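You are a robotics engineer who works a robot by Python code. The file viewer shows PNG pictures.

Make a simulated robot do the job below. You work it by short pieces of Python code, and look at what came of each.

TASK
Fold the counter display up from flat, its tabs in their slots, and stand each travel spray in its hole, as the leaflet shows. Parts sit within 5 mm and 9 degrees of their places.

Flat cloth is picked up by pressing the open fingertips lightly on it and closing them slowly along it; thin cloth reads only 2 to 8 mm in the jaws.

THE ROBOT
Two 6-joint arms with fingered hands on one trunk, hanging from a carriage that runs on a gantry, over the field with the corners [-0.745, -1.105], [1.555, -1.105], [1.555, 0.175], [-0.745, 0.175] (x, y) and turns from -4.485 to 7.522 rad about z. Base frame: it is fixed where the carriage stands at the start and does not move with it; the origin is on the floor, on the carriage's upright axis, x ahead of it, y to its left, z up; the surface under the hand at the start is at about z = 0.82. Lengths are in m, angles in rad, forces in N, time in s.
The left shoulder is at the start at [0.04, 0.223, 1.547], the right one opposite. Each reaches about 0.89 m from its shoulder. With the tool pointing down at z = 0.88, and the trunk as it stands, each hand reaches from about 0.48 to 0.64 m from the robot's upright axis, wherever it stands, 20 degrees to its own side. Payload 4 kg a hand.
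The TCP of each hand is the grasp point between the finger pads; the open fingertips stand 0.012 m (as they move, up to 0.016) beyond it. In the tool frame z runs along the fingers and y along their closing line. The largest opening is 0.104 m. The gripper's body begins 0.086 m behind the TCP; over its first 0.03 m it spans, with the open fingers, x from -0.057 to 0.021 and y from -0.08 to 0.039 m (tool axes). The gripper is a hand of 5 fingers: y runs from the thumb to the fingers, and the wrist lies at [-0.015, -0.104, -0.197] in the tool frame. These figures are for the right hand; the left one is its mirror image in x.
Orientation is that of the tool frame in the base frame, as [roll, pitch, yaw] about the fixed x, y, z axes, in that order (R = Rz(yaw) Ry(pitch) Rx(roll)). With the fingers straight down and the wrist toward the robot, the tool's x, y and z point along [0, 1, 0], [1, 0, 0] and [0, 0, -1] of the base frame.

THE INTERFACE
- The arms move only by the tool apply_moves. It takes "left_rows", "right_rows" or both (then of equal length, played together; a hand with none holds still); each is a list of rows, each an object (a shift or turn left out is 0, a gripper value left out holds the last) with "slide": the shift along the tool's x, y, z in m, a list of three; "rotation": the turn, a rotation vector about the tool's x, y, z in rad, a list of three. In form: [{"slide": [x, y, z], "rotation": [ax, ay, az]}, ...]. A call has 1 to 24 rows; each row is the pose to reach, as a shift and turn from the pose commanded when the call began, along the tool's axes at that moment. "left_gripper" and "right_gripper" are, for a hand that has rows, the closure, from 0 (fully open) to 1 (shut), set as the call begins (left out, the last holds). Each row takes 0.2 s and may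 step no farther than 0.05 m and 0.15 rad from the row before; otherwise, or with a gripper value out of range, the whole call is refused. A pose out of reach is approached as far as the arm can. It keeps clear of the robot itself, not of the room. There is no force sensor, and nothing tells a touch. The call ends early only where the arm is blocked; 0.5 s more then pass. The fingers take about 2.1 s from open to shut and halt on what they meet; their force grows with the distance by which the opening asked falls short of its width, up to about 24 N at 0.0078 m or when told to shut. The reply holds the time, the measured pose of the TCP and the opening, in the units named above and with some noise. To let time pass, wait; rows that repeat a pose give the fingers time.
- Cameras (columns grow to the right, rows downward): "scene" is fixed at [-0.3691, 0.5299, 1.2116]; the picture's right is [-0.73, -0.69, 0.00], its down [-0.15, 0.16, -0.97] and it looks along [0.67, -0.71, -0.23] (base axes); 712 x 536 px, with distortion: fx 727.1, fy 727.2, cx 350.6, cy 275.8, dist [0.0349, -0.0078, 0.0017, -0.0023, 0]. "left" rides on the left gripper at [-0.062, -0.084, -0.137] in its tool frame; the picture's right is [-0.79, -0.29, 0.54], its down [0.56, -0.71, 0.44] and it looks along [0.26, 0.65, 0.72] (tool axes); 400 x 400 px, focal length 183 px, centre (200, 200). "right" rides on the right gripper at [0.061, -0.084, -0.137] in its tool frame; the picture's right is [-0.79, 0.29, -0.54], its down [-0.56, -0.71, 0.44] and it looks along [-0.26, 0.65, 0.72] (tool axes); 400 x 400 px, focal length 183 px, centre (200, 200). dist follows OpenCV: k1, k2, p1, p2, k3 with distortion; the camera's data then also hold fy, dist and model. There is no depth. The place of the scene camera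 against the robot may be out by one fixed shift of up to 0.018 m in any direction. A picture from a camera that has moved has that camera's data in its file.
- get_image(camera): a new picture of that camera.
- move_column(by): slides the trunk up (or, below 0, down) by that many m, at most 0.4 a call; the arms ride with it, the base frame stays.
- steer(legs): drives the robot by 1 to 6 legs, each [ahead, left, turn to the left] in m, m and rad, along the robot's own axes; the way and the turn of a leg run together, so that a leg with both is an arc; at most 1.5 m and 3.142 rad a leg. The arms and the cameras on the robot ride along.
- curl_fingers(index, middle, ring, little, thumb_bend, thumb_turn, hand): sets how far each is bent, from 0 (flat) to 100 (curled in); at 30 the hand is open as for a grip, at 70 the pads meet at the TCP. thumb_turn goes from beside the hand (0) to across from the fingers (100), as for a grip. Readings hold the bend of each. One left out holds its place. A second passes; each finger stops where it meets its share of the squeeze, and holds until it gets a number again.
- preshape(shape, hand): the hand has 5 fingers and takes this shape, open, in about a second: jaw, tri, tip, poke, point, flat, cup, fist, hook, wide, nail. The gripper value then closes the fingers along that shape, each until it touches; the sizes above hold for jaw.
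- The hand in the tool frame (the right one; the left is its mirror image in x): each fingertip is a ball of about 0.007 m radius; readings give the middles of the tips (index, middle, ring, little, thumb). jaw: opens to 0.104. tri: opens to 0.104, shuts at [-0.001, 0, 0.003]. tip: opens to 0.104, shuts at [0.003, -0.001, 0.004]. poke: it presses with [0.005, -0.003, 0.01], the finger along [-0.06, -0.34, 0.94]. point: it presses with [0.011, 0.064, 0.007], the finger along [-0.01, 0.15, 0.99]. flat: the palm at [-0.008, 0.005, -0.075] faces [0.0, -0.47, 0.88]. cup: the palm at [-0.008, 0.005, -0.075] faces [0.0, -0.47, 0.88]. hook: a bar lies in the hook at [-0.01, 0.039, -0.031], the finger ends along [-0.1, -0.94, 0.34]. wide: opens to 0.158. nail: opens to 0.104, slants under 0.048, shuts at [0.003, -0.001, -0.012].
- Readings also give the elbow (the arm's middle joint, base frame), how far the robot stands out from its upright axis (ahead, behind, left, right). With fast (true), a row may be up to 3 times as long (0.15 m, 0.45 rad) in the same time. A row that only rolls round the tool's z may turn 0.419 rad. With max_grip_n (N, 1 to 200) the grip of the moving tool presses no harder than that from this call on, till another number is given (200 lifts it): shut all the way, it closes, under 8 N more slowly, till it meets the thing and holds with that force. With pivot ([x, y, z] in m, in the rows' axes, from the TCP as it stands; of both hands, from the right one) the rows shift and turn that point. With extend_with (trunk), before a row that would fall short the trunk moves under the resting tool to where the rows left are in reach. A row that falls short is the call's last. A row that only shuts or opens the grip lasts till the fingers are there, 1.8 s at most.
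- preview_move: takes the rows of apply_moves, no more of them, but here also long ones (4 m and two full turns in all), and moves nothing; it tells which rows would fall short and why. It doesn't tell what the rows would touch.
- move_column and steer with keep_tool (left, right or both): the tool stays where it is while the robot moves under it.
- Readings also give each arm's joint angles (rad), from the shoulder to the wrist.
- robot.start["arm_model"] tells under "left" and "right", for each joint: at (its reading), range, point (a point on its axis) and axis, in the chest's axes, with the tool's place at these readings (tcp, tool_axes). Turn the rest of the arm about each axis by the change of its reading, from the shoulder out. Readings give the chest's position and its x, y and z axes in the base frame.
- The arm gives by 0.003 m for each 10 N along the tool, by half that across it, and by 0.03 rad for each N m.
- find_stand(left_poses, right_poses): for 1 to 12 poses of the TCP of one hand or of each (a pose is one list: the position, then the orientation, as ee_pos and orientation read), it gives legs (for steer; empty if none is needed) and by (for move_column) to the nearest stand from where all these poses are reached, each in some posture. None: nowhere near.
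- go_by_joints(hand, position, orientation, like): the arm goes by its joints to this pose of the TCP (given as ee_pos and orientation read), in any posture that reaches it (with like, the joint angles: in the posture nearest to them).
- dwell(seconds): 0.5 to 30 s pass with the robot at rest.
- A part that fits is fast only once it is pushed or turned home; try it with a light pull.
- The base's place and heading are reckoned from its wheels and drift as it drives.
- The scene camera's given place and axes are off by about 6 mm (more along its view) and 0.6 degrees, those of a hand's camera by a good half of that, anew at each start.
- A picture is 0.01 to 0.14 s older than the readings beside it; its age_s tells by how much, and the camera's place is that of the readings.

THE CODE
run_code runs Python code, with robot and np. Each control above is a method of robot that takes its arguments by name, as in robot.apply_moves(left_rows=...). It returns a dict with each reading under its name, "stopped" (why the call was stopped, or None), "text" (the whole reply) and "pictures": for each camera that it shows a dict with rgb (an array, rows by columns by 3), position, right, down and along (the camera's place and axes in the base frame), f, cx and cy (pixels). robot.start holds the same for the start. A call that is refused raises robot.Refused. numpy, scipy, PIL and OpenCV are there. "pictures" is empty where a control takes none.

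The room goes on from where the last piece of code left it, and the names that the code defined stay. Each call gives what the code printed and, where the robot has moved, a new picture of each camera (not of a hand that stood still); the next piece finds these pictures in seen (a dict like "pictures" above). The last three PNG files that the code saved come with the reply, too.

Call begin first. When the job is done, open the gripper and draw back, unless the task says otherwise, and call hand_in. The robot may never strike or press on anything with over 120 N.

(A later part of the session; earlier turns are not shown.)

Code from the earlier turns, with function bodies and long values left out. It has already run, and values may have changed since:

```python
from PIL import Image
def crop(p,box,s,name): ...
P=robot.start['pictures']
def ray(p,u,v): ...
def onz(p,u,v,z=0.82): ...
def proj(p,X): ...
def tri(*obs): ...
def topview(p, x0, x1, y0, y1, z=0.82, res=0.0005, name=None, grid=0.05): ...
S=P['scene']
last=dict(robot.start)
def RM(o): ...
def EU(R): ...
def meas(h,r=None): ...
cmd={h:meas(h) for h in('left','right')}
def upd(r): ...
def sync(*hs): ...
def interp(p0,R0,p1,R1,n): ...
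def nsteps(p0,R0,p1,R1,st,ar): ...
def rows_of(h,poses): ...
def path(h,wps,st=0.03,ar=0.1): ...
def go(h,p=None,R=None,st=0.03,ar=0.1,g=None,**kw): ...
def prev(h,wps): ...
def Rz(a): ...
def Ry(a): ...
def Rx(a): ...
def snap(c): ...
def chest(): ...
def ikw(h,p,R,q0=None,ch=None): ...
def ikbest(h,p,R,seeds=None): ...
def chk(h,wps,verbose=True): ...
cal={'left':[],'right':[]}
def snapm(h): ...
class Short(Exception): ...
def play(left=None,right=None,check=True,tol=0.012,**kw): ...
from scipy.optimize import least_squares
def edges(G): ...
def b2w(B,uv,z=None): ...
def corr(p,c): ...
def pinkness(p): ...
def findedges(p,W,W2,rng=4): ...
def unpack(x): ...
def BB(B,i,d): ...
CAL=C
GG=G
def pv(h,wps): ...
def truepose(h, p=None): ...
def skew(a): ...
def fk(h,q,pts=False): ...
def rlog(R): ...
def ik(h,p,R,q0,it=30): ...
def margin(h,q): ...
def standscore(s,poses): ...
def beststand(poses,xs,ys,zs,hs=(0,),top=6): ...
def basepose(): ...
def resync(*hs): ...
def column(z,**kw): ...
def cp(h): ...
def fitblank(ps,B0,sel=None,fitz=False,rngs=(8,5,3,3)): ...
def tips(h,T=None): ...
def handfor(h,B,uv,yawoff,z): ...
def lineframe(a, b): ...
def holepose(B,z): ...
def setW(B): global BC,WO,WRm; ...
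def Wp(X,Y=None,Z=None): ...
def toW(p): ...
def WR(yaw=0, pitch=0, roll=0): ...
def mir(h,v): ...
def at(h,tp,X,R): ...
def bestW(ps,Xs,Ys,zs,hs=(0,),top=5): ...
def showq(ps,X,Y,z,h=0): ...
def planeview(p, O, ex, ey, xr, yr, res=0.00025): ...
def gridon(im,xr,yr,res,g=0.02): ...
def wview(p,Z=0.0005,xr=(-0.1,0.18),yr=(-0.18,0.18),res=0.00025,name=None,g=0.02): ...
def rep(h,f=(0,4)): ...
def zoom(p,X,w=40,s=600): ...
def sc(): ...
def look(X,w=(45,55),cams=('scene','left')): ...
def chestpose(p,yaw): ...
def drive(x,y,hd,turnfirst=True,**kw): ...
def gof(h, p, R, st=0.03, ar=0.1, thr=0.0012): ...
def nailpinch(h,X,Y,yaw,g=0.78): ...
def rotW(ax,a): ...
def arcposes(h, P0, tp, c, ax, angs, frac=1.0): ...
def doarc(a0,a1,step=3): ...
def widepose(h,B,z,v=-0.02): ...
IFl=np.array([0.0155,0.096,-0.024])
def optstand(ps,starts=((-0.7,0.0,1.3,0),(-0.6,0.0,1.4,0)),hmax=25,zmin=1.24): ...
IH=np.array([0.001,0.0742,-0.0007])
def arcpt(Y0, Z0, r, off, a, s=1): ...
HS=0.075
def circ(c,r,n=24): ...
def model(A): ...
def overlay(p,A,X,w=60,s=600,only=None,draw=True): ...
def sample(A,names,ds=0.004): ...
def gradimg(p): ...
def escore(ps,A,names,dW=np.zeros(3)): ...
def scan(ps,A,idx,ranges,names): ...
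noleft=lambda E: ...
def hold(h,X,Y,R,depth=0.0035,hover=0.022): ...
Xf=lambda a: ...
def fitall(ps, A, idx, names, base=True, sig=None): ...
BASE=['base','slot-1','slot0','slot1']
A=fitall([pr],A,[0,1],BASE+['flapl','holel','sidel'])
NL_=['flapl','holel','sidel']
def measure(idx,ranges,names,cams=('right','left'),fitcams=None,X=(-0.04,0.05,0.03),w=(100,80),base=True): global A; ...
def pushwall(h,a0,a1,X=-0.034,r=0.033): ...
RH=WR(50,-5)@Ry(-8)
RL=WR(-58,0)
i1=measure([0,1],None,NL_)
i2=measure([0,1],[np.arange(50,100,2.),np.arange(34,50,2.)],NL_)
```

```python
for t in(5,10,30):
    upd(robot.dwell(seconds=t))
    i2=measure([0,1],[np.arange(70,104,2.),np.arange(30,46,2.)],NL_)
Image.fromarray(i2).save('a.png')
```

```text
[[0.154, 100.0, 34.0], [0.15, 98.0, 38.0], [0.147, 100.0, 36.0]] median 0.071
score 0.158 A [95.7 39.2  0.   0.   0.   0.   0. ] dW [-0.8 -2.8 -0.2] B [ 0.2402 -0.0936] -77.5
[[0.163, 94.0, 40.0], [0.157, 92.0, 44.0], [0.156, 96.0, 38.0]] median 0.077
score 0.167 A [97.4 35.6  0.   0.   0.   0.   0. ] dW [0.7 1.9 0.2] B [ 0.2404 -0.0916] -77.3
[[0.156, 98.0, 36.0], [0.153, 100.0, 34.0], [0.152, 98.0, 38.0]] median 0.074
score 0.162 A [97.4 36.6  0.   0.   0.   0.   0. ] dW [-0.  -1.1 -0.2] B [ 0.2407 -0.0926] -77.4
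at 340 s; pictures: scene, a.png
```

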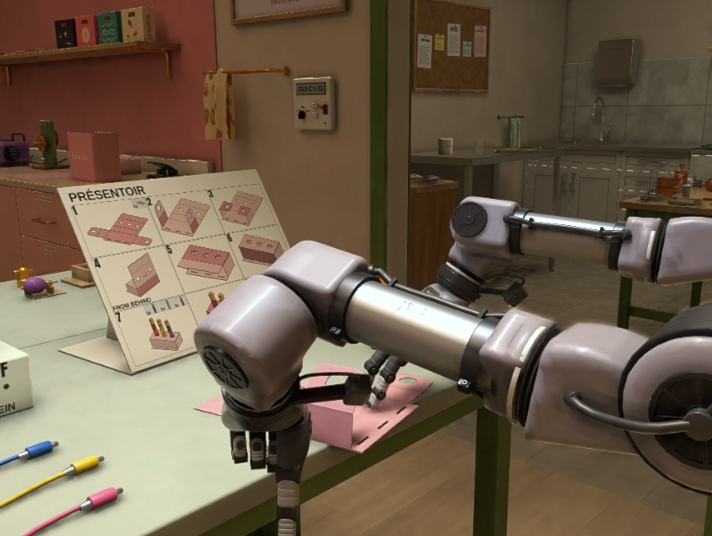

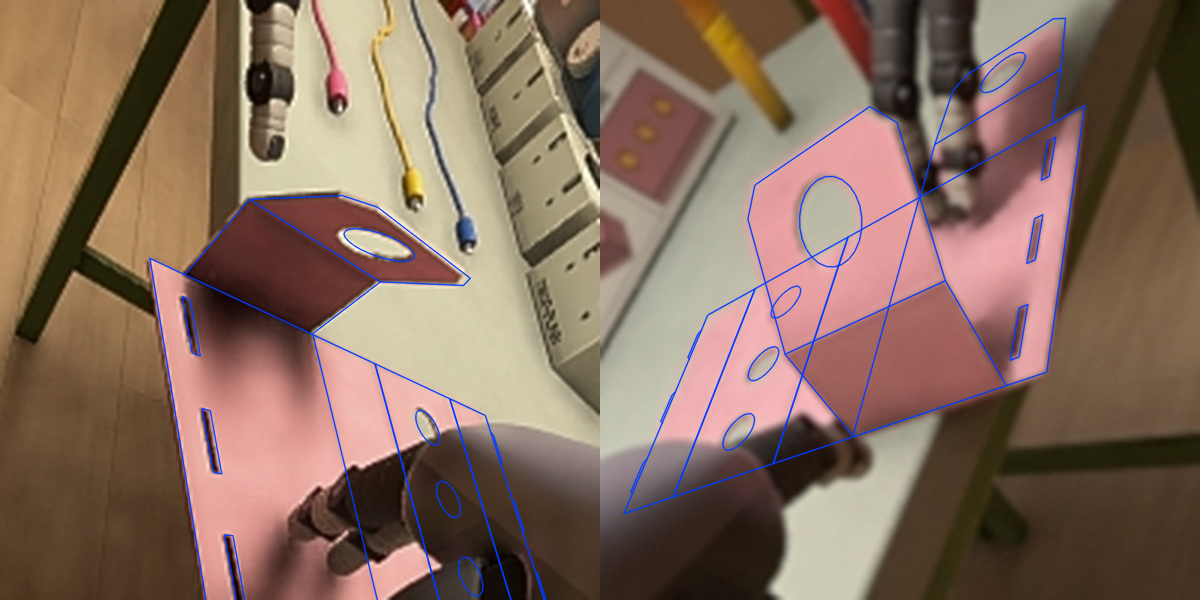

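```python
go('right',cmd['right'][0]+[0,0,0.02],st=0.006)
play(left=path('left',[(cmd['left'][0]+[-0.02,0.03,0.03],None),(cmd['left'][0]+[-0.02,0.04,0.10],None)]),right=path('right',[at('right',IH,[-0.04,-0.15,0.09],WR(30,-8))]))
def shape_lifter(h):
    for i in range(3): upd(robot.curl_fingers(hand=h,index=0,middle=100,ring=100,little=100,thumb_bend=30,thumb_turn=98))
    upd(robot.dwell(seconds=1));print(last[h+'_bend'],last[h+'_fingertips'][0])
def shape_holder(h):
    for i in range(4): upd(robot.curl_fingers(hand=h,index=20,middle=20,ring=100,little=100,thumb_bend=20,thumb_turn=98))
    print(last[h+'_bend'],last[h+'_fingertips'][:2])
shape_lifter('right');shape_holder('left')
RL=WR(28,-7)
gof('right',*at('right',IFl,[-0.014,-0.125,0.022],RL))
for z in(0.010,0.005):
    go('right',*at('right',IFl,[-0.014,-0.125,z],RL),st=0.005);rep('right',(0,1,3,4))
go('right',cmd['right'][0]+[-0.04,0,0],Rz(-6)@cmd['right'][1],st=0.005);rep('right',(0,))
go('right',cmd['right'][0]+[0,0,0.04],st=0.01)
pr=cp('right');pl=cp('left');B=fitblank([pr,pl],BC+[-0.015,0,-0.15,0],sel=noleft,rngs=(16,12,8,5,3,3));setW(B)
Image.fromarray(np.hstack([overlay(p,A,[-0.04,0.0,0.02],130,700) for p in(pr,pl)])).save('a.png')
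```

```text
left off by [ 0.0005 -0.0051  0.0002] 0.001
[0.0, 99.0, 100.0, 100.0, 30.0, 96.0] [0.0153, 0.096, -0.0252]
[20.0, 20.0, 100.0, 100.0, 25.0, 95.0] [[-0.0128, 0.0727, -0.0043], [0.0098, 0.0774, 0.0008]]
right err [-0.1  0.6 -1.7] rot [ 3. -1. -7.] tipsW [[-14.2, -124.0, 9.2], [-88.6, -192.8, 54.6], [-75.8, -221.7, 64.1], [-148.4, -209.9, 1.4]] [0.0, 100.0, 100.0, 100.0, 30.0, 96.0] 0.1444
right err [ 0.1 -1.2 -0.8] rot [-3. -2. -9.] tipsW [[-13.3, -124.5, 7.1], [-88.8, -194.7, 50.4], [-76.0, -223.6, 59.9], [-148.3, -211.8, -3.1]] [0.0, 100.0, 100.0, 100.0, 30.0, 96.0] 0.1462
right err [ 1.1 -0.9 -2. ] rot [-0. -5. -2.] tipsW [[-42.3, -123.3, 8.3]] [0.0, 100.0, 100.0, 100.0, 30.0, 96.0] 0.1492
fit [ 0.2294 -0.0983 -1.4278  0.8201] deg -81.81 [81, 66] rms 0.53
at 360 s; pictures: scene, right, left, a.png
```

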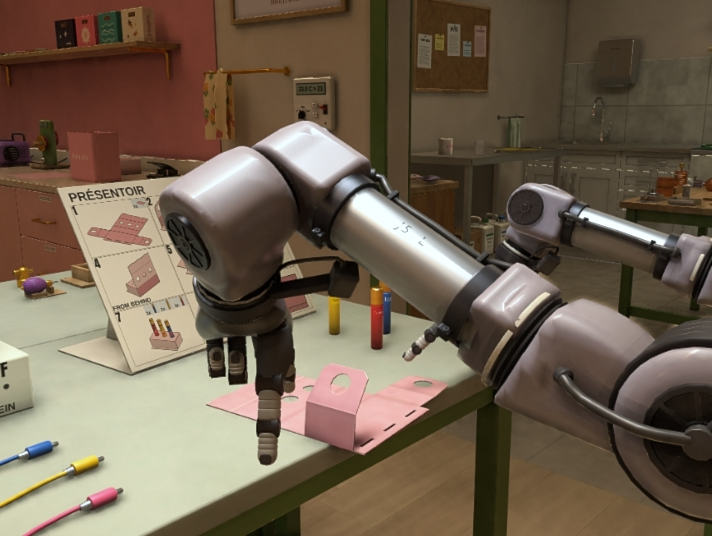

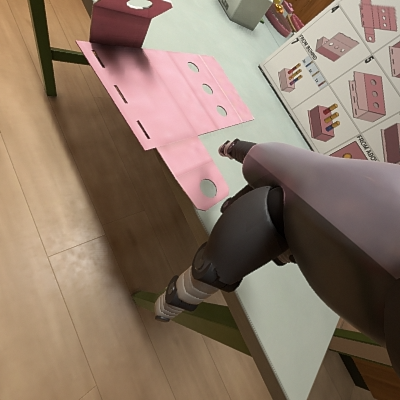

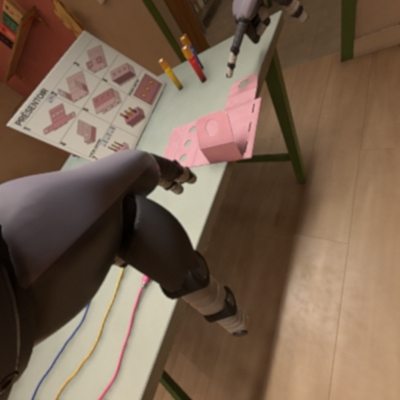

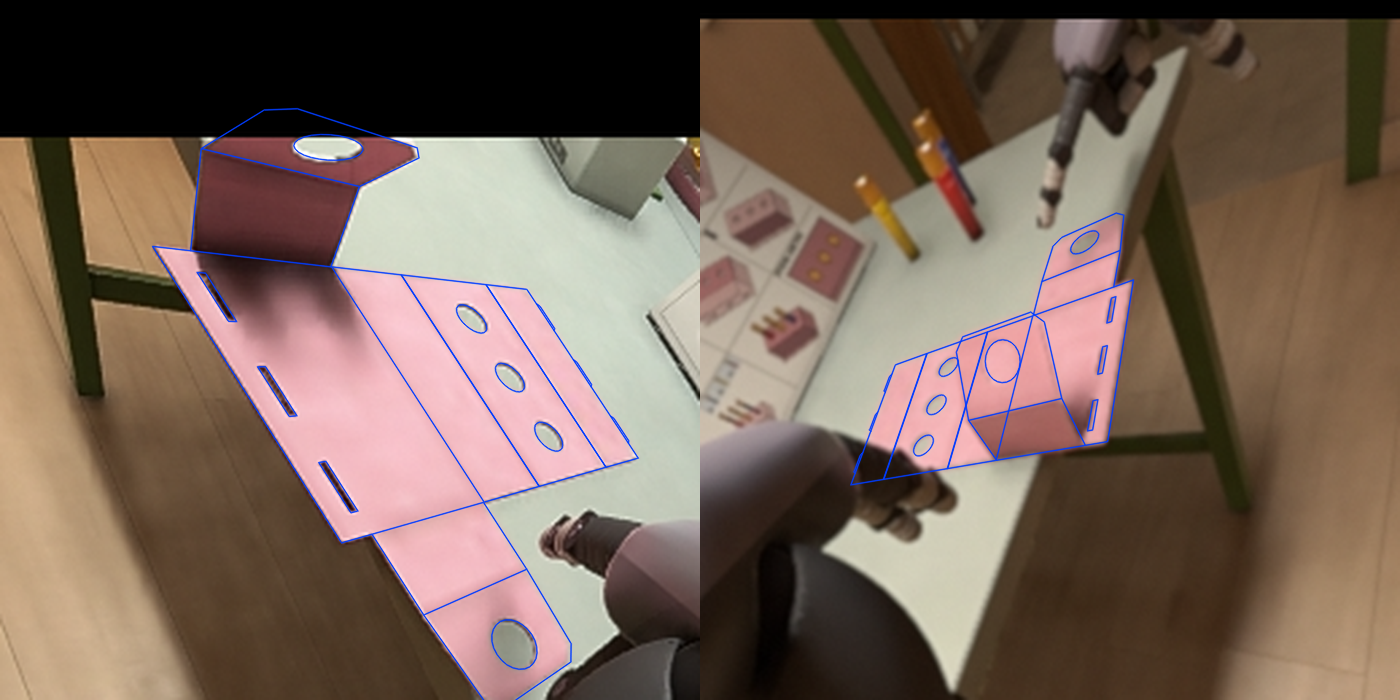

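```python
RL=WR(28,-7)
gof('right',*at('right',IFl,[-0.011,-0.150,0.022],RL))
for z in(0.010,0.005):
    go('right',*at('right',IFl,[-0.011,-0.150,z],RL),st=0.005);rep('right',(0,))
go('right',cmd['right'][0]+[-0.038,0.002,0],Rz(-6)@cmd['right'][1],st=0.005);rep('right',(0,))
go('right',cmd['right'][0]+[0,0,0.04],st=0.01)
pr=cp('right');pl=cp('left');B=fitblank([pr,pl],BC+[-0.008,0,-0.1,0],sel=noleft,rngs=(16,12,8,5,3,3));setW(B)
print('flap front x',Wp(-0.068,-0.15,0),Wp(0,0.075,0))
for yawL,yr in((-50,50),(-45,55),(-55,50)):
    ps={'left':[at('left',IH,[-0.02,-0.09,0.008],WR(yawL,-5)),at('left',IH,[-0.025,-0.03,0.008],WR(yawL,-5))],
    'right':[at('right',IFl,[-0.06,-0.155,-0.014],WR(yr,15)),at('right',IFl,[-0.06,-0.14,0.03],WR(yr,15)),at('right',IFl,[-0.035,-0.09,0.035],WR(yr,5))]}
    st=optstand(ps,((-0.7,-0.07,1.3,0),))
```

```text
right err [ 2.1  2.4 -0.1] rot [ 3. -3. -4.] tipsW [[-9.0, -147.0, 9.6]] [0.0, 100.0, 100.0, 100.0, 30.0, 96.0] 0.1439
right err [ 1.  -1.6  1.3] rot [-2. -5. -2.] tipsW [[-8.3, -151.1, 7.7]] [0.0, 100.0, 100.0, 100.0, 30.0, 96.0] 0.1447
right err [-0.  -1.4 -0.4] rot [-10.  -2.  -4.] tipsW [[-43.0, -152.5, 6.5]] [0.0, 100.0, 100.0, 100.0, 30.0, 96.0] 0.1448
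fit [ 0.219  -0.1022 -1.5324  0.8201] deg -87.80 [78, 59] rms 0.63
flap front x [ 0.1569 -0.2547  0.8203] [ 0.2162 -0.0272  0.8203]
margin 0.10 W [-0.739 -0.079  1.317 -0.035] stand [-0.517 -0.21   1.317 -1.317]
margin 0.09 W [-0.71  -0.139  1.361  0.016] stand [-0.485 -0.268  1.361  3.77 ]
margin 0.10 W [-0.717 -0.07   1.345 -0.037] stand [-0.494 -0.199  1.345 -1.504]
at 366 s; pictures: scene, right
```

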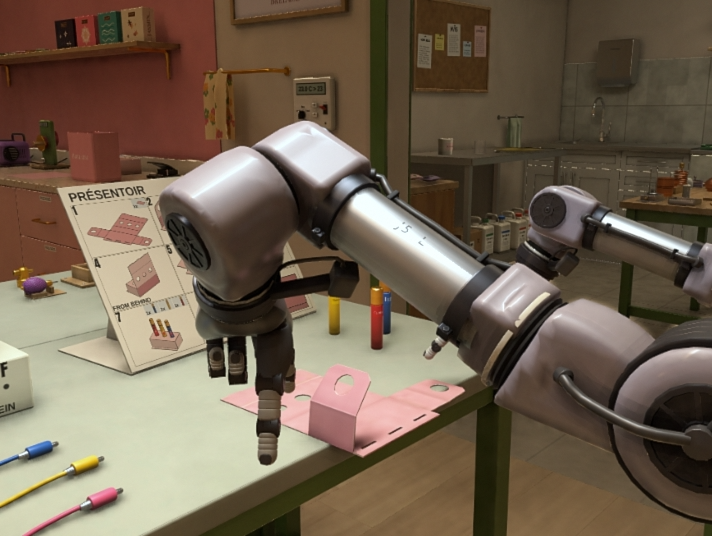

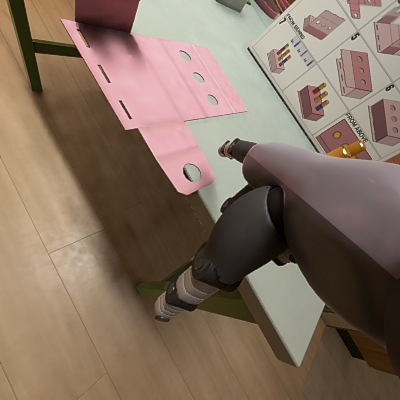

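```python
IH2=np.array([0.002,0.092,-0.014])
ps1={'left':[at('left',IH,[-0.017,-0.09,0.008],WR(-42,-5)),at('left',IH,[-0.03,-0.09,0.04],WR(-42,-5))],
    'right':[at('right',IFl,[-0.06,-0.155,-0.014],WR(52,15)),at('right',IFl,[-0.06,-0.14,0.03],WR(52,15))]}
st1=optstand(ps1,((-0.7,-0.07,1.3,0),))
ps2={'left':[at('left',IH2,[-0.018,-0.035,0.008],WR(-17,0))],
    'right':[at('right',IFl,[-0.057,-0.107,-0.014],WR(55,15)),at('right',IFl,[-0.03,-0.07,0.035],WR(62,5))]}
st2=optstand(ps2,((-0.75,-0.07,1.3,0),))
st3=optstand({h:ps1[h]+ps2[h] for h in ps1},((-0.75,-0.07,1.3,0),))
```

```text
margin 0.14 W [-0.78  -0.132  1.24  -0.032] stand [-0.556 -0.264  1.24  -0.95 ]
margin 0.08 W [-0.761 -0.202  1.243  0.061] stand [-0.533 -0.334  1.243  8.283]
margin 0.07 W [-0.731 -0.212  1.309  0.069] stand [-0.504 -0.342  1.309  9.067]
at 366 s; pictures: none, as the robot has not moved
```

```python
play(left=path('left',[(cmd['left'][0]+[0,0.0,0.03],None)]),right=path('right',[(cmd['right'][0]+[-0.02,0.0,0.03],None)]))
drive(st3[0],st3[1],st3[3]);column(st3[2])
RH=WR(-42,-5)@Ry(8);RL=WR(52,15)
print(toW(tips('left')),toW(tips('right')))
go('left',*at('left',IH,[-0.06,-0.07,0.12],WR(-45,-5)))
go('left',*at('left',IH,[-0.03,-0.088,0.05],RH))
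go('right',*at('right',IFl,[-0.10,-0.21,0.07],WR(50,5)))
pr=cp('right');pl=cp('left');fitblank([pr],BC,sel=noleft);fitblank([pl],BC,sel=noleft);B=fitblank([pr,pl],BC,sel=noleft);setW(B)
Image.fromarray(np.hstack([overlay(p,A,[-0.04,-0.04,0.02],130,700) for p in(pr,pl)])).save('a.png')
```

```text
base [-0.5022 -0.3432  0.1612] [-0.5022, -0.3432, 1.3045]
[[-0.1103  0.034   0.1506]
 [-0.091   0.0467  0.1454]
 [-0.1409  0.1185  0.208 ]
 [-0.1311  0.1321  0.2134]
 [-0.2035  0.1393  0.1474]] [[-0.0542 -0.2952  0.0806]
 [-0.1248 -0.3677  0.1259]
 [-0.1184 -0.383   0.1318]
 [-0.1105 -0.3958  0.1355]
 [-0.1833 -0.388   0.0725]]
fit [ 0.2146 -0.1015 -1.4735  0.8201] deg -84.43 [27] rms 1.06
fit [ 0.2163 -0.1038 -1.5024  0.8201] deg -86.08 [33] rms 0.89
fit [ 0.2154 -0.1036 -1.4985  0.8201] deg -85.86 [24, 33] rms 1.06
at 374 s; pictures: scene, right, left, a.png
```

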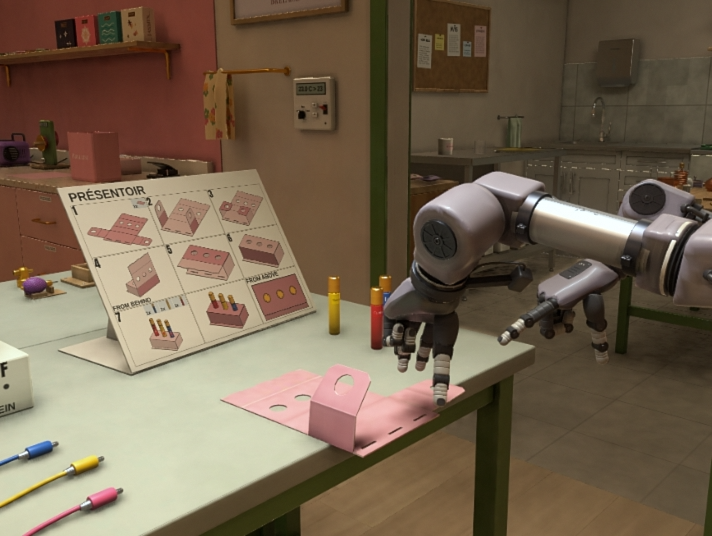

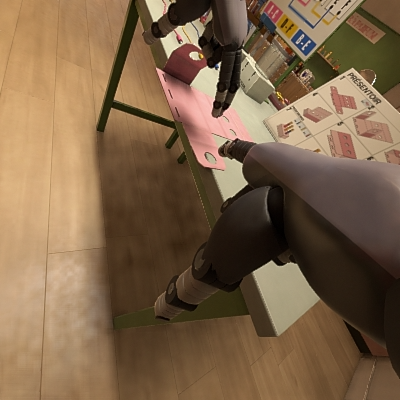

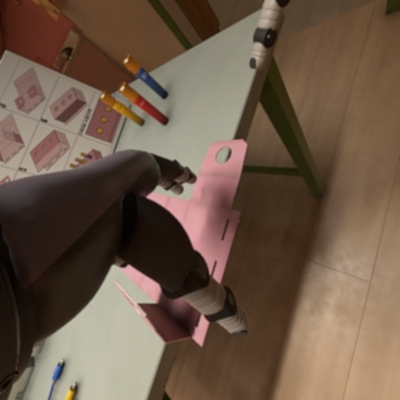

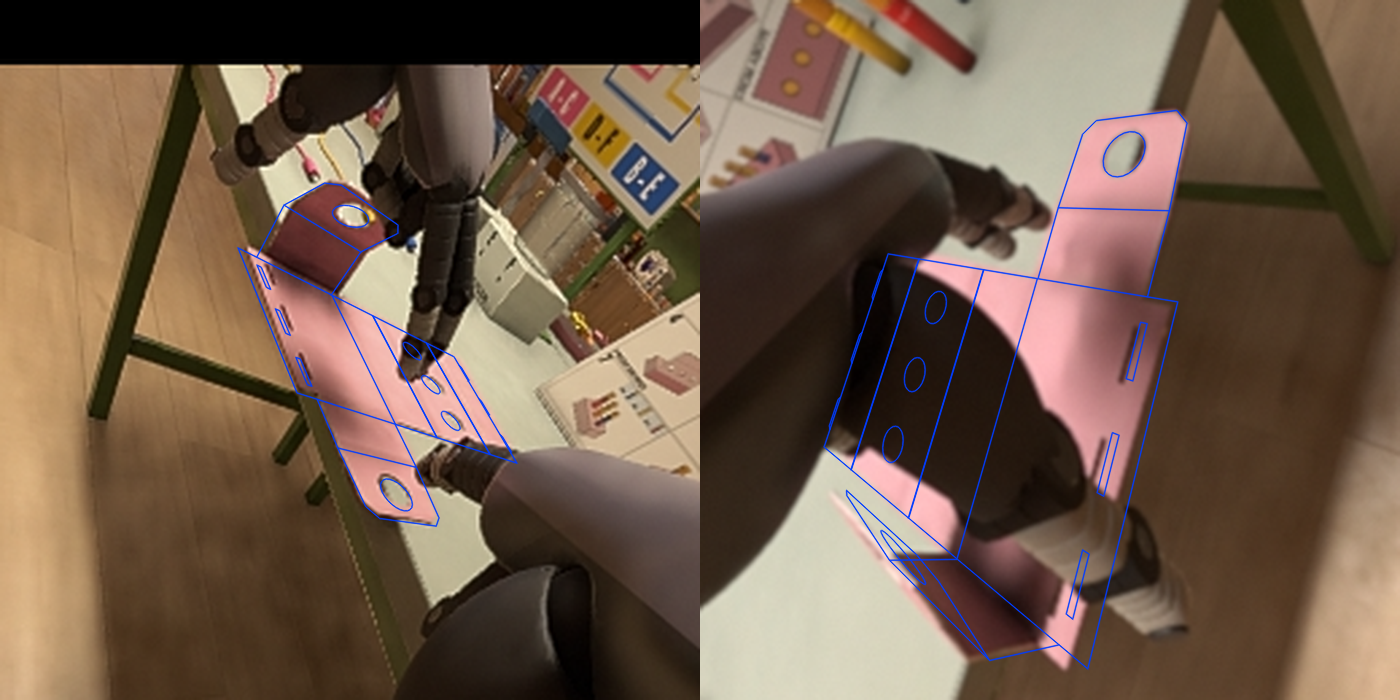

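```python
NR_=['flapr','holer','sider']
setW([0.219,-0.1022,-1.5324,0.8205])
def scanbase(ps,names,rx=8,ra=3):
    res=[(escore(ps,A,names,np.array([x*1e-3,y*1e-3,np.radians(a)])),x,y,a) for x in np.arange(-rx,rx+1,2) for y in np.arange(-rx,rx+1,2) for a in np.arange(-ra,ra+.1,1.)]
    res.sort(reverse=True);_,x,y,a=res[0];print(np.round(res[0],3));o=Wp(x*1e-3,y*1e-3,0);setW([o[0],o[1],BC[2]+np.radians(a),BC[3]])
scanbase([pr,pl],BASE+NR_+['sidel'],6,2)
A=fitall([pr,pl],A,[0,1],BASE+NR_+NL_)
Image.fromarray(np.hstack([overlay(p,A,[-0.04,-0.04,0.02],130,700) for p in(pr,pl)])).save('a.png')
```

```text
[ 0.118  2.     0.    -1.   ]
score 0.126 A [97.1 34.6  0.   0.   0.   0.   0. ] dW [-0.3 -0.4  0.5] B [ 0.2207 -0.1026] -88.3
at 374 s; pictures: a.png
```

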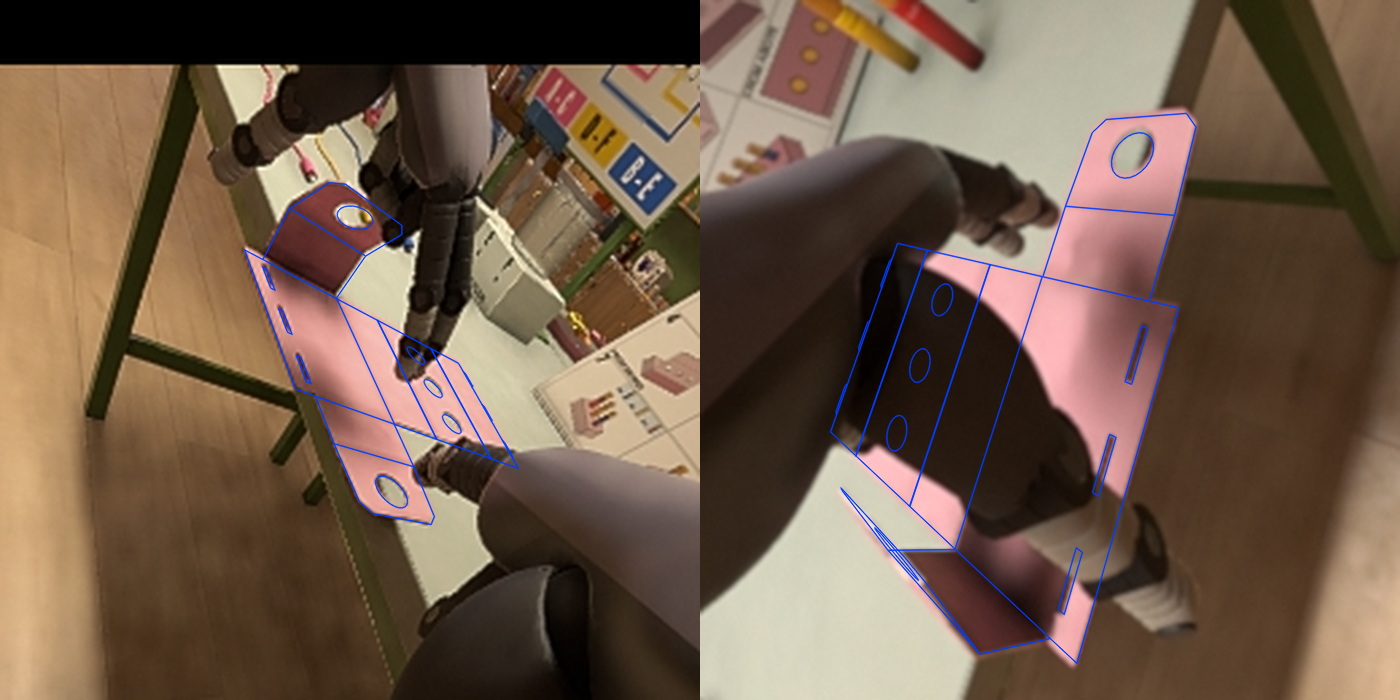

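```python
RH=WR(-42,-5)@Ry(8);RL=WR(50,15)
go('right',*at('right',IFl,[-0.10,-0.205,0.0],RL))
gof('right',*at('right',IFl,[-0.09,-0.193,-0.015],RL))
hold('left',-0.018,-0.091,RH,0.0035)
go('right',*at('right',IFl,[-0.059,-0.155,-0.015],RL),st=0.01);rep('right',(0,1,3))
play(right=[at('right',IFl,[-0.058]+arcpt(0.1165,0,0.039,0.008,a,-1),RL) for a in doarc(-8,40,3)]);rep('right',(0,));rep('left',(0,1))
i1=measure([3],[np.arange(20,60,2.)],NR_,cams=('left','right'),X=(-0.04,-0.11,0.02),w=(80,70))
upd(robot.dwell(seconds=22))
play(right=[at('right',IFl,[-0.060]+arcpt(0.1165,0,0.039,0.008,a,-1),RL) for a in doarc(40,0,6)]+[at('right',IFl,[-0.075,-0.16,-0.016],RL)])
i2=measure([3],[np.arange(10,60,2.)],NR_,cams=('left','right'),X=(-0.04,-0.11,0.02),w=(80,70))
Image.fromarray(np.vstack([i1,i2])).save('a.png')
```

```text
left err [ 2.3 -1.3  2.6] rot [-10.   4.  -4.] tipsW [[-24.7, -100.4, 8.8], [-5.9, -86.1, 9.3]] [20.0, 20.0, 100.0, 100.0, 25.0, 95.0] 0.1255
right err [-1.4  1.3  0.6] rot [ 1. -2. -3.] tipsW [[-61.1, -153.9, -14.3], [-110.6, -253.0, -8.3], [-90.2, -277.6, -0.3]] [0.0, 100.0, 100.0, 100.0, 30.0, 96.0] 0.1439
right err [-2.7  1.1 -2.9] rot [ 4. -2. -2.] tipsW [[-59.4, -147.9, 21.8]] [0.0, 100.0, 100.0, 100.0, 30.0, 96.0] 0.1486
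left err [ 3.2 -1.5  4.7] rot [-16.   5.  -1.] tipsW [[-23.6, -101.3, 10.5], [-4.8, -87.4, 11.7]] [21.0, 19.0, 100.0, 100.0, 25.0, 95.0] 0.1261
[[0.098, 48.0], [0.096, 50.0], [0.096, 46.0]] median 0.069
score 0.103 A [97.1 34.6  0.  50.6  0.   0.   0. ] dW [ 5.4 -2.9 -2.8] B [ 0.2263 -0.1053] -91.1
[[0.115, 28.0], [0.115, 30.0], [0.108, 32.0]] median 0.079
score 0.108 A [97.1 34.6  0.  28.2  0.   0.   0. ] dW [-2.5  2.4  0.6] B [ 0.2238 -0.1028] -90.5
at 410 s; pictures: scene, right, left, a.png
```

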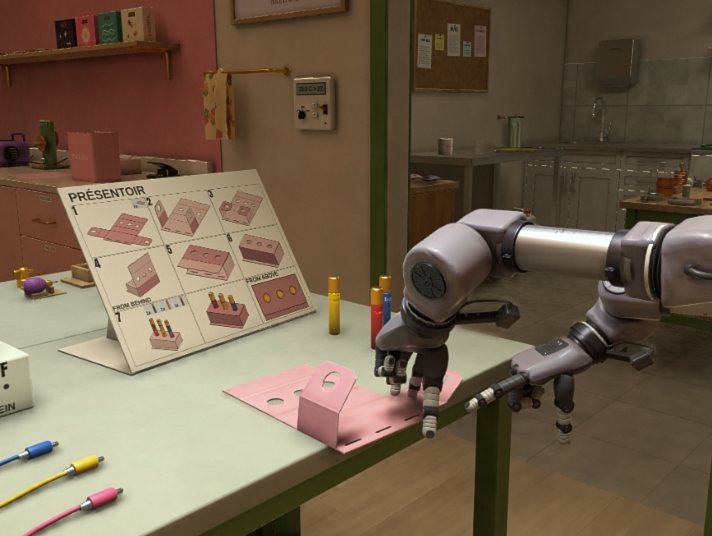

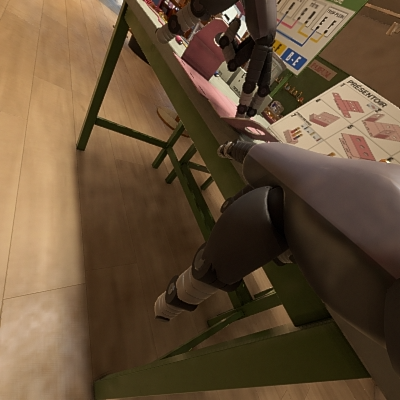

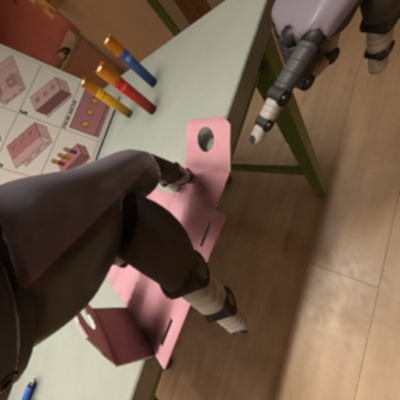

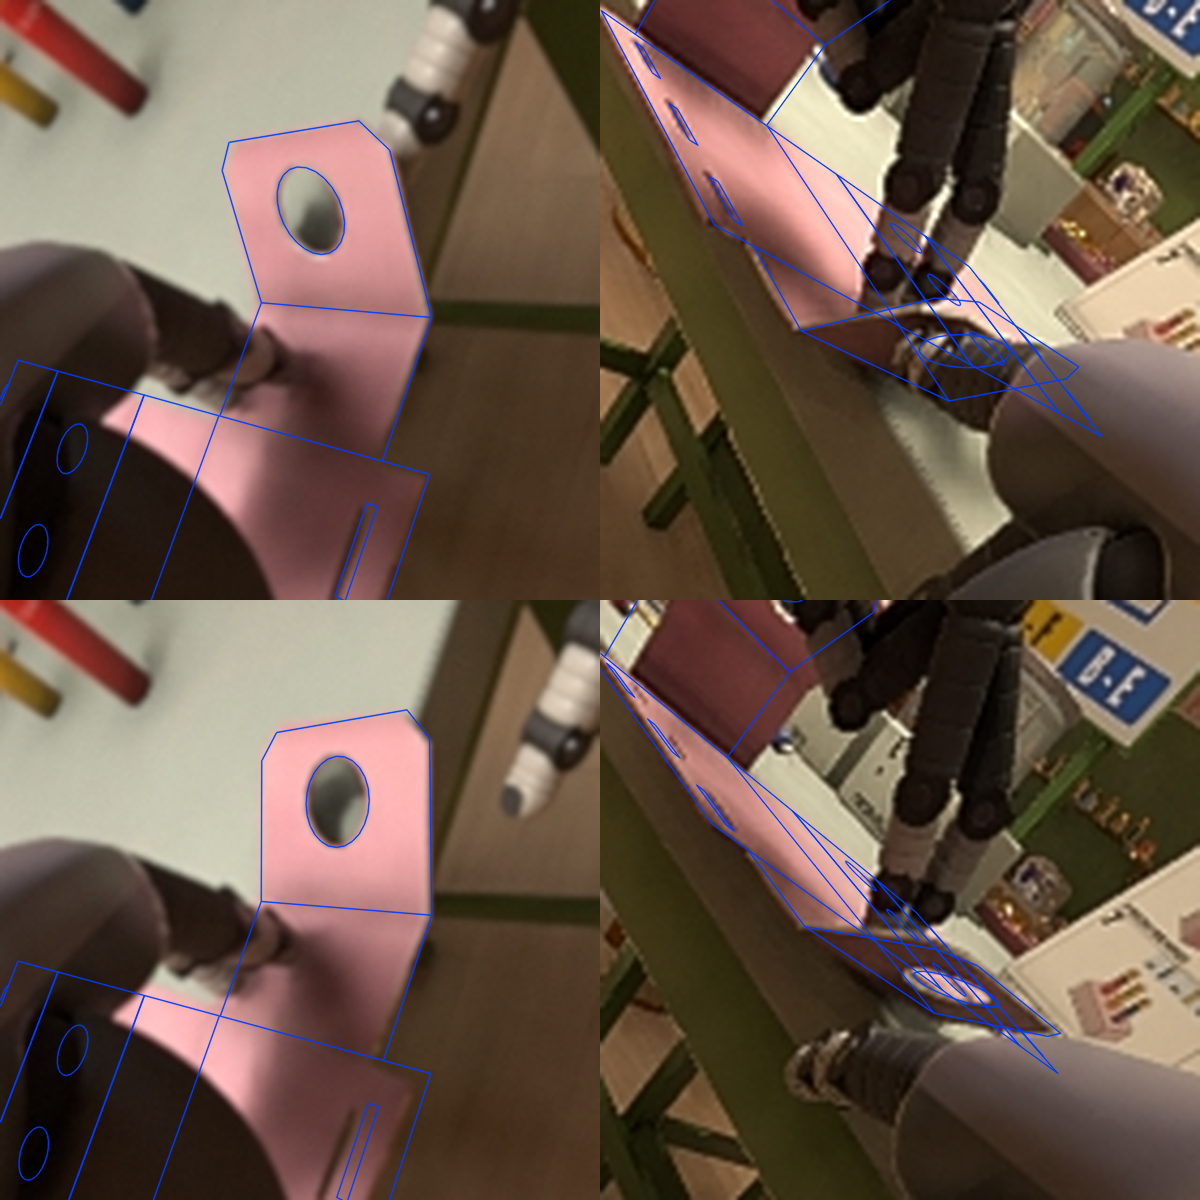

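```python
go('left',cmd['left'][0]+[0,0,0.02],st=0.006)
go('left',*at('left',IH,[-0.075,-0.045,0.045],WR(-22,0)))
for i in range(2): upd(robot.curl_fingers(hand='left',index=4,middle=8))
print(last['left_bend'],last['left_fingertips'])
go('right',*at('right',IFl,[-0.09,-0.16,0.06],WR(52,0)))
pr=cp('right');pl=cp('left')
scanbase([pr,pl],BASE+NR_+['sidel','top','th0','th-1'],6,3)
A=fitall([pr,pl],A,[0,1,3],BASE+NR_+NL_)
Image.fromarray(np.hstack([overlay(p,A,[-0.04,-0.04,0.02],130,700) for p in(pr,pl)])).save('a.png')
```

```text
[3.0, 8.0, 100.0, 100.0, 25.0, 95.0] [[-0.0143, 0.0908, -0.0193], [0.0103, 0.0959, -0.0098], [0.0254, -0.0087, -0.0616], [0.0419, -0.0114, -0.0671], [-0.0039, -0.0676, -0.0009]]
Traceback (most recent call last):
  File "code68", line 6, in <module>
    go('right',*at('right',IFl,[-0.09,-0.16,0.06],WR(52,0)))
    ~~^^^^^^^^^^^^^^^^^^^^^^^^^^^^^^^^^^^^^^^^^^^^^^^^^^^^^^
  File "code3", line 50, in go
    return play(**{h:path(h,[(p,R)],st,ar)},**kw)
  File "code9", line 13, in play
    if 'fall short' in t: raise Short(t)
                          ^^^^^^^^^^^^^^
Short: right hand would fall short: row 4 (row 4: the arm would meet the robot's body; short by 0.024 m and 0.052 rad; another posture of the arm reaches the last pose; with extend_with the robot looks for a place from which the rows are in reach)
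right fingertips at the last pose, as now bent (base frame): [[0.131, -0.263, 0.88], [0.086, -0.359, 0.914], [0.097, -0.371, 0.919], [0.109, -0.382, 0.923], [0.043, -0.392, 0.854]]
at 415 s; pictures: scene, left
```

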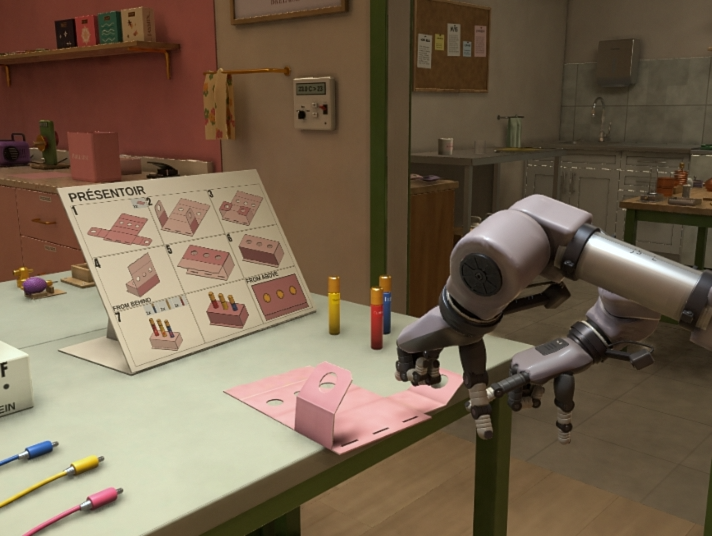

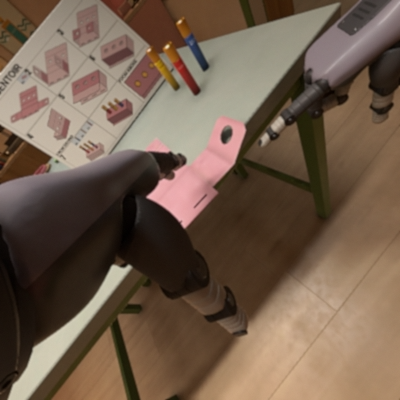

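```python
upd(robot.curl_fingers(hand='left',index=9,middle=4));print(last['left_bend'],last['left_fingertips'][:2])
# scene camera: fit its offset on the start picture (flat blank) and the spray tops seen by the right camera
B0=np.array([0.4005,-0.1787,0.1132,0.8205])
tops={}
for n,obs in {'red':[(P['right'],36.5,242.5),(cal['right'][2],137,245),(cal['right'][3],153.5,239),(cal['right'][0],144,237.5)],
              'yel':[(P['right'],92.5,196),(cal['right'][3],204.5,203),(cal['right'][0],175,198.5)],
              'blue':[(P['right'],101,242),(cal['right'][2],153.5,301),(cal['right'][0],187,238.5)]}.items():
    tops[n]=tri(*[(corr(p,CAL['right']),u,v) for p,u,v in obs]);print(n,tops[n])
E,N=edges(GG);x=np.zeros(6)
stp={'yel':(334.3,277.2),'red':(377,288.5),'blue':(385.3,276.5)}
for rng in(12,8,5,3,2,2):
    ob=findedges(corr(S,x),b2w(B0,E),b2w(B0,E+N*1e-3),rng) if rng<6 else []
    def res(c):
        p=corr(S,c);r=[]
        if ob:
            u=proj(p,b2w(B0,E[[o[0] for o in ob]]));r+=list(((u-np.array([o[1] for o in ob]))*np.array([o[2] for o in ob])).sum(1))
        for n in stp: r+=list(proj(p,tops[n][0])[0]-stp[n])
        r+=list(proj(p,b2w(B0,[0.1475,-0.0345]))[0]-(243.3,342))+list(proj(p,b2w(B0,[-0.1475,-0.0345]))[0]-(391.5,380.3))
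        return np.r_[r,c[:3]/0.012,c[3:]/0.012]
    s=least_squares(res,x,loss='soft_l1',f_scale=0.5,x_scale=0.001);x=s.x
print(len(ob),np.sqrt(np.mean(s.fun**2)),x);SC=x
ps_=sc();ps_['h']='scene';pl=cp('left')
scanbase([ps_],BASE+NR_+NL_+['top','th0','th-1','front'],8,3)
A=fitall([ps_,pl],A,[0,1,3],BASE+NR_+NL_+['front','th0','th1'])
Image.fromarray(np.hstack([overlay(p,A,[-0.0,-0.0,0.02],130,800) for p in(ps_,pl)])).save('a.png')
```

```text
[8.0, 4.0, 100.0, 100.0, 25.0, 95.0] [[-0.0137, 0.0874, -0.0137], [0.0096, 0.1001, -0.0141]]
red (array([ 0.3704, -0.3257,  0.9148]), [0.0025502929955880495, 0.0008238291735324236, 0.0015552479036232134, 0.0003052369556493146])
yel (array([ 0.478 , -0.3358,  0.913 ]), [0.002247493113098203, 0.0010340401510369312, 0.0013473157524180213])
blue (array([ 0.4161, -0.3971,  0.911 ]), [0.001445086538453484, 0.002103143212428199, 0.0007989818423702552])
22 0.8136847011704132 [ 0.0067 -0.0053  0.0173 -0.0163 -0.0013  0.0049]
[ 0.039  6.     0.    -3.   ]
score 0.078 A [98.7 31.5  0.  29.6  0.   0.   0. ] dW [ 2.9  1.6 -2.7] B [ 0.2328 -0.1015] -96.2
at 416 s; pictures: scene, left, a.png
```

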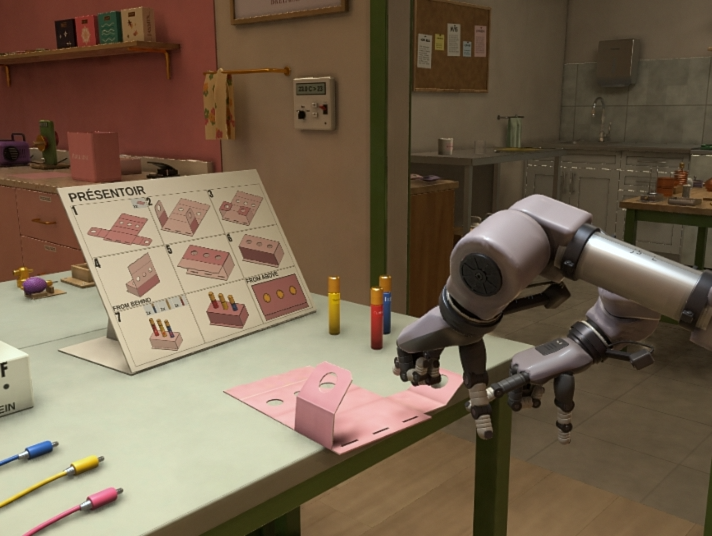

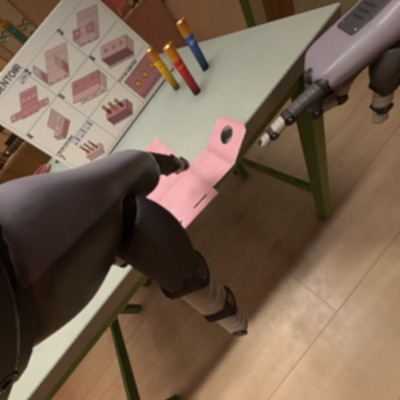

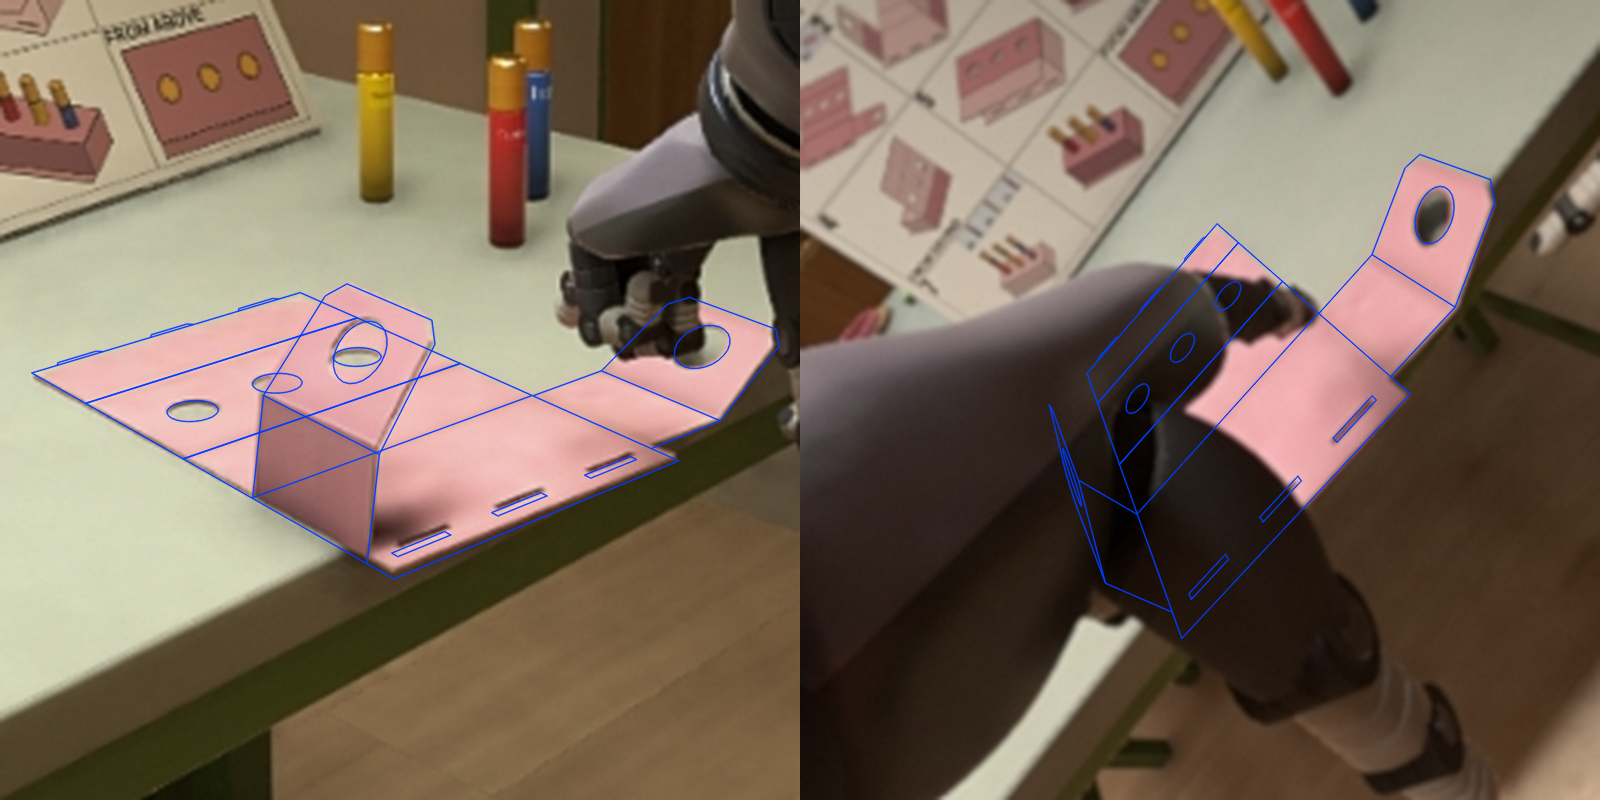

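```python
IH2=np.array([0.002,0.0937,-0.0139])
def wallpose(h,a,r=0.032,off=0.008):
    s=1 if h=='left' else -1
    yaw=np.interp(a,[30,70],[54,63]);pit=np.interp(a,[20,60],[15,2]);X=np.interp(a,[35,65],[-0.057,-0.026])
    return at(h,IFl,[X]+arcpt(HS,0,r,off,a,s),WR(-s*yaw,pit))
RH=WR(-17,-2)
ps={'left':[at('left',IH2,[-0.022,-0.03,0.004],RH),at('left',IH2,[-0.022,-0.03,0.025],RH)],'right':[wallpose('right',a) for a in(-12,30,50,70,90,115)]+[at('right',IFl,[-0.03,-0.11,0.04],WR(63,2))]}
c,_=chest();print(standscore((c[0],c[1],c[2],np.degrees(basepose()[2])),ps))
st=optstand(ps,((-0.72,-0.15,1.3,5),))
```

```text
-0.06246001800950396
margin 0.08 W [-0.744 -0.257  1.289  0.136] stand [-0.534 -0.276  1.289  7.343]
at 416 s; pictures: none, as the robot has not moved
```

```python
go('right',cmd['right'][0]+[-0.015,-0.015,0.015])
drive(st[0],st[1],st[3],turnfirst=False);column(st[2])
def hold2(h,X,Y,R,depth=0.002,hover=0.022):
    gof(h,*at(h,IH2,[X,Y,hover],R))
    go(h,*at(h,IH2,[X,Y,0.010],R),st=0.008)
    go(h,*at(h,IH2,[X,Y,depth],R),st=0.004);rep(h,(0,1,3))
def cam(c):
    if c=='scene':
        p=sc();p['h']='scene';return p
    return cp(c)
def measure(idx,ranges,names,cams=('right','left'),fitcams=None,X=(-0.04,0.05,0.03),w=(100,80,80),base=True):
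    global A
    ps=[cam(c) for c in cams]
    if ranges is not None: A=scan(ps,A,idx,ranges,names)
    A=fitall([p for p in ps if fitcams is None or p['h'] in fitcams],A,idx,BASE+names,base)
    return np.hstack([overlay(p,A,X,ww,600) for p,ww in zip(ps,w)])
go('left',*at('left',IH2,[-0.06,-0.03,0.035],RH))
i0=measure([3],None,NR_,cams=('left','right'),X=(-0.04,-0.08,0.02),w=(80,80))
RH=WR(-17,-2)
hold2('left',-0.023,-0.032,RH)
p,R=wallpose('right',-13);gof('right',p+Wp(-0.02,-0.025,0)-WO,R);go('right',p,R,st=0.01);rep('right',(0,3))
play(right=[wallpose('right',a) for a in doarc(-13,45,3)]);rep('right',(0,));rep('left',(0,1))
i1=measure([2,3],[np.arange(20,60,2.),np.arange(24,40,2.)],NR_,cams=('left','right','scene'),fitcams=('left','right'),X=(-0.04,-0.08,0.02),w=(80,80,80))
Image.fromarray(i1).save('a.png')
```

```text
base [-0.534  -0.2761  0.1273] [-0.534, -0.2761, 1.3093]
score 0.111 A [98.7 31.5  0.  30.7  0.   0.   0. ] dW [-1.5  2.1 -0.6] B [ 0.2315 -0.0993] -96.8
left err [2.2 0.3 1.3] rot [-18.   6.  -4.] tipsW [[-26.4, -43.4, 10.7], [-8.2, -22.5, 7.6], [-108.1, 40.4, 60.2]] [3.0, 3.0, 100.0, 100.0, 25.0, 95.0] 0.146
right err [ 0.7  0.  -0.4] rot [-0.  1. -0.] tipsW [[-56.9, -106.4, -15.6], [-77.3, -230.2, -1.5]] [1.0, 100.0, 100.0, 100.0, 30.0, 96.0] 0.1432
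right err [ 1.7 -0.3  0.9] rot [-6. -4.  2.] tipsW [[-45.9, -105.5, 16.3]] [2.0, 100.0, 100.0, 100.0, 30.0, 96.0] 0.1413
left err [3.9 1.2 3.7] rot [-25.   5.  -6.] tipsW [[-29.0, -39.9, 10.4], [-8.2, -20.8, 9.4]] [7.0, 4.0, 100.0, 100.0, 25.0, 95.0] 0.1423
[[0.124, 58.0, 38.0], [0.122, 58.0, 34.0], [0.12, 58.0, 36.0]] median 0.082
score 0.153 A [98.7 31.5 64.4 31.6  0.   0.   0. ] dW [ 1.4 -0.1  1.4] B [ 0.2329 -0.0995] -95.3
at 431 s; pictures: scene, right, left, a.png
```

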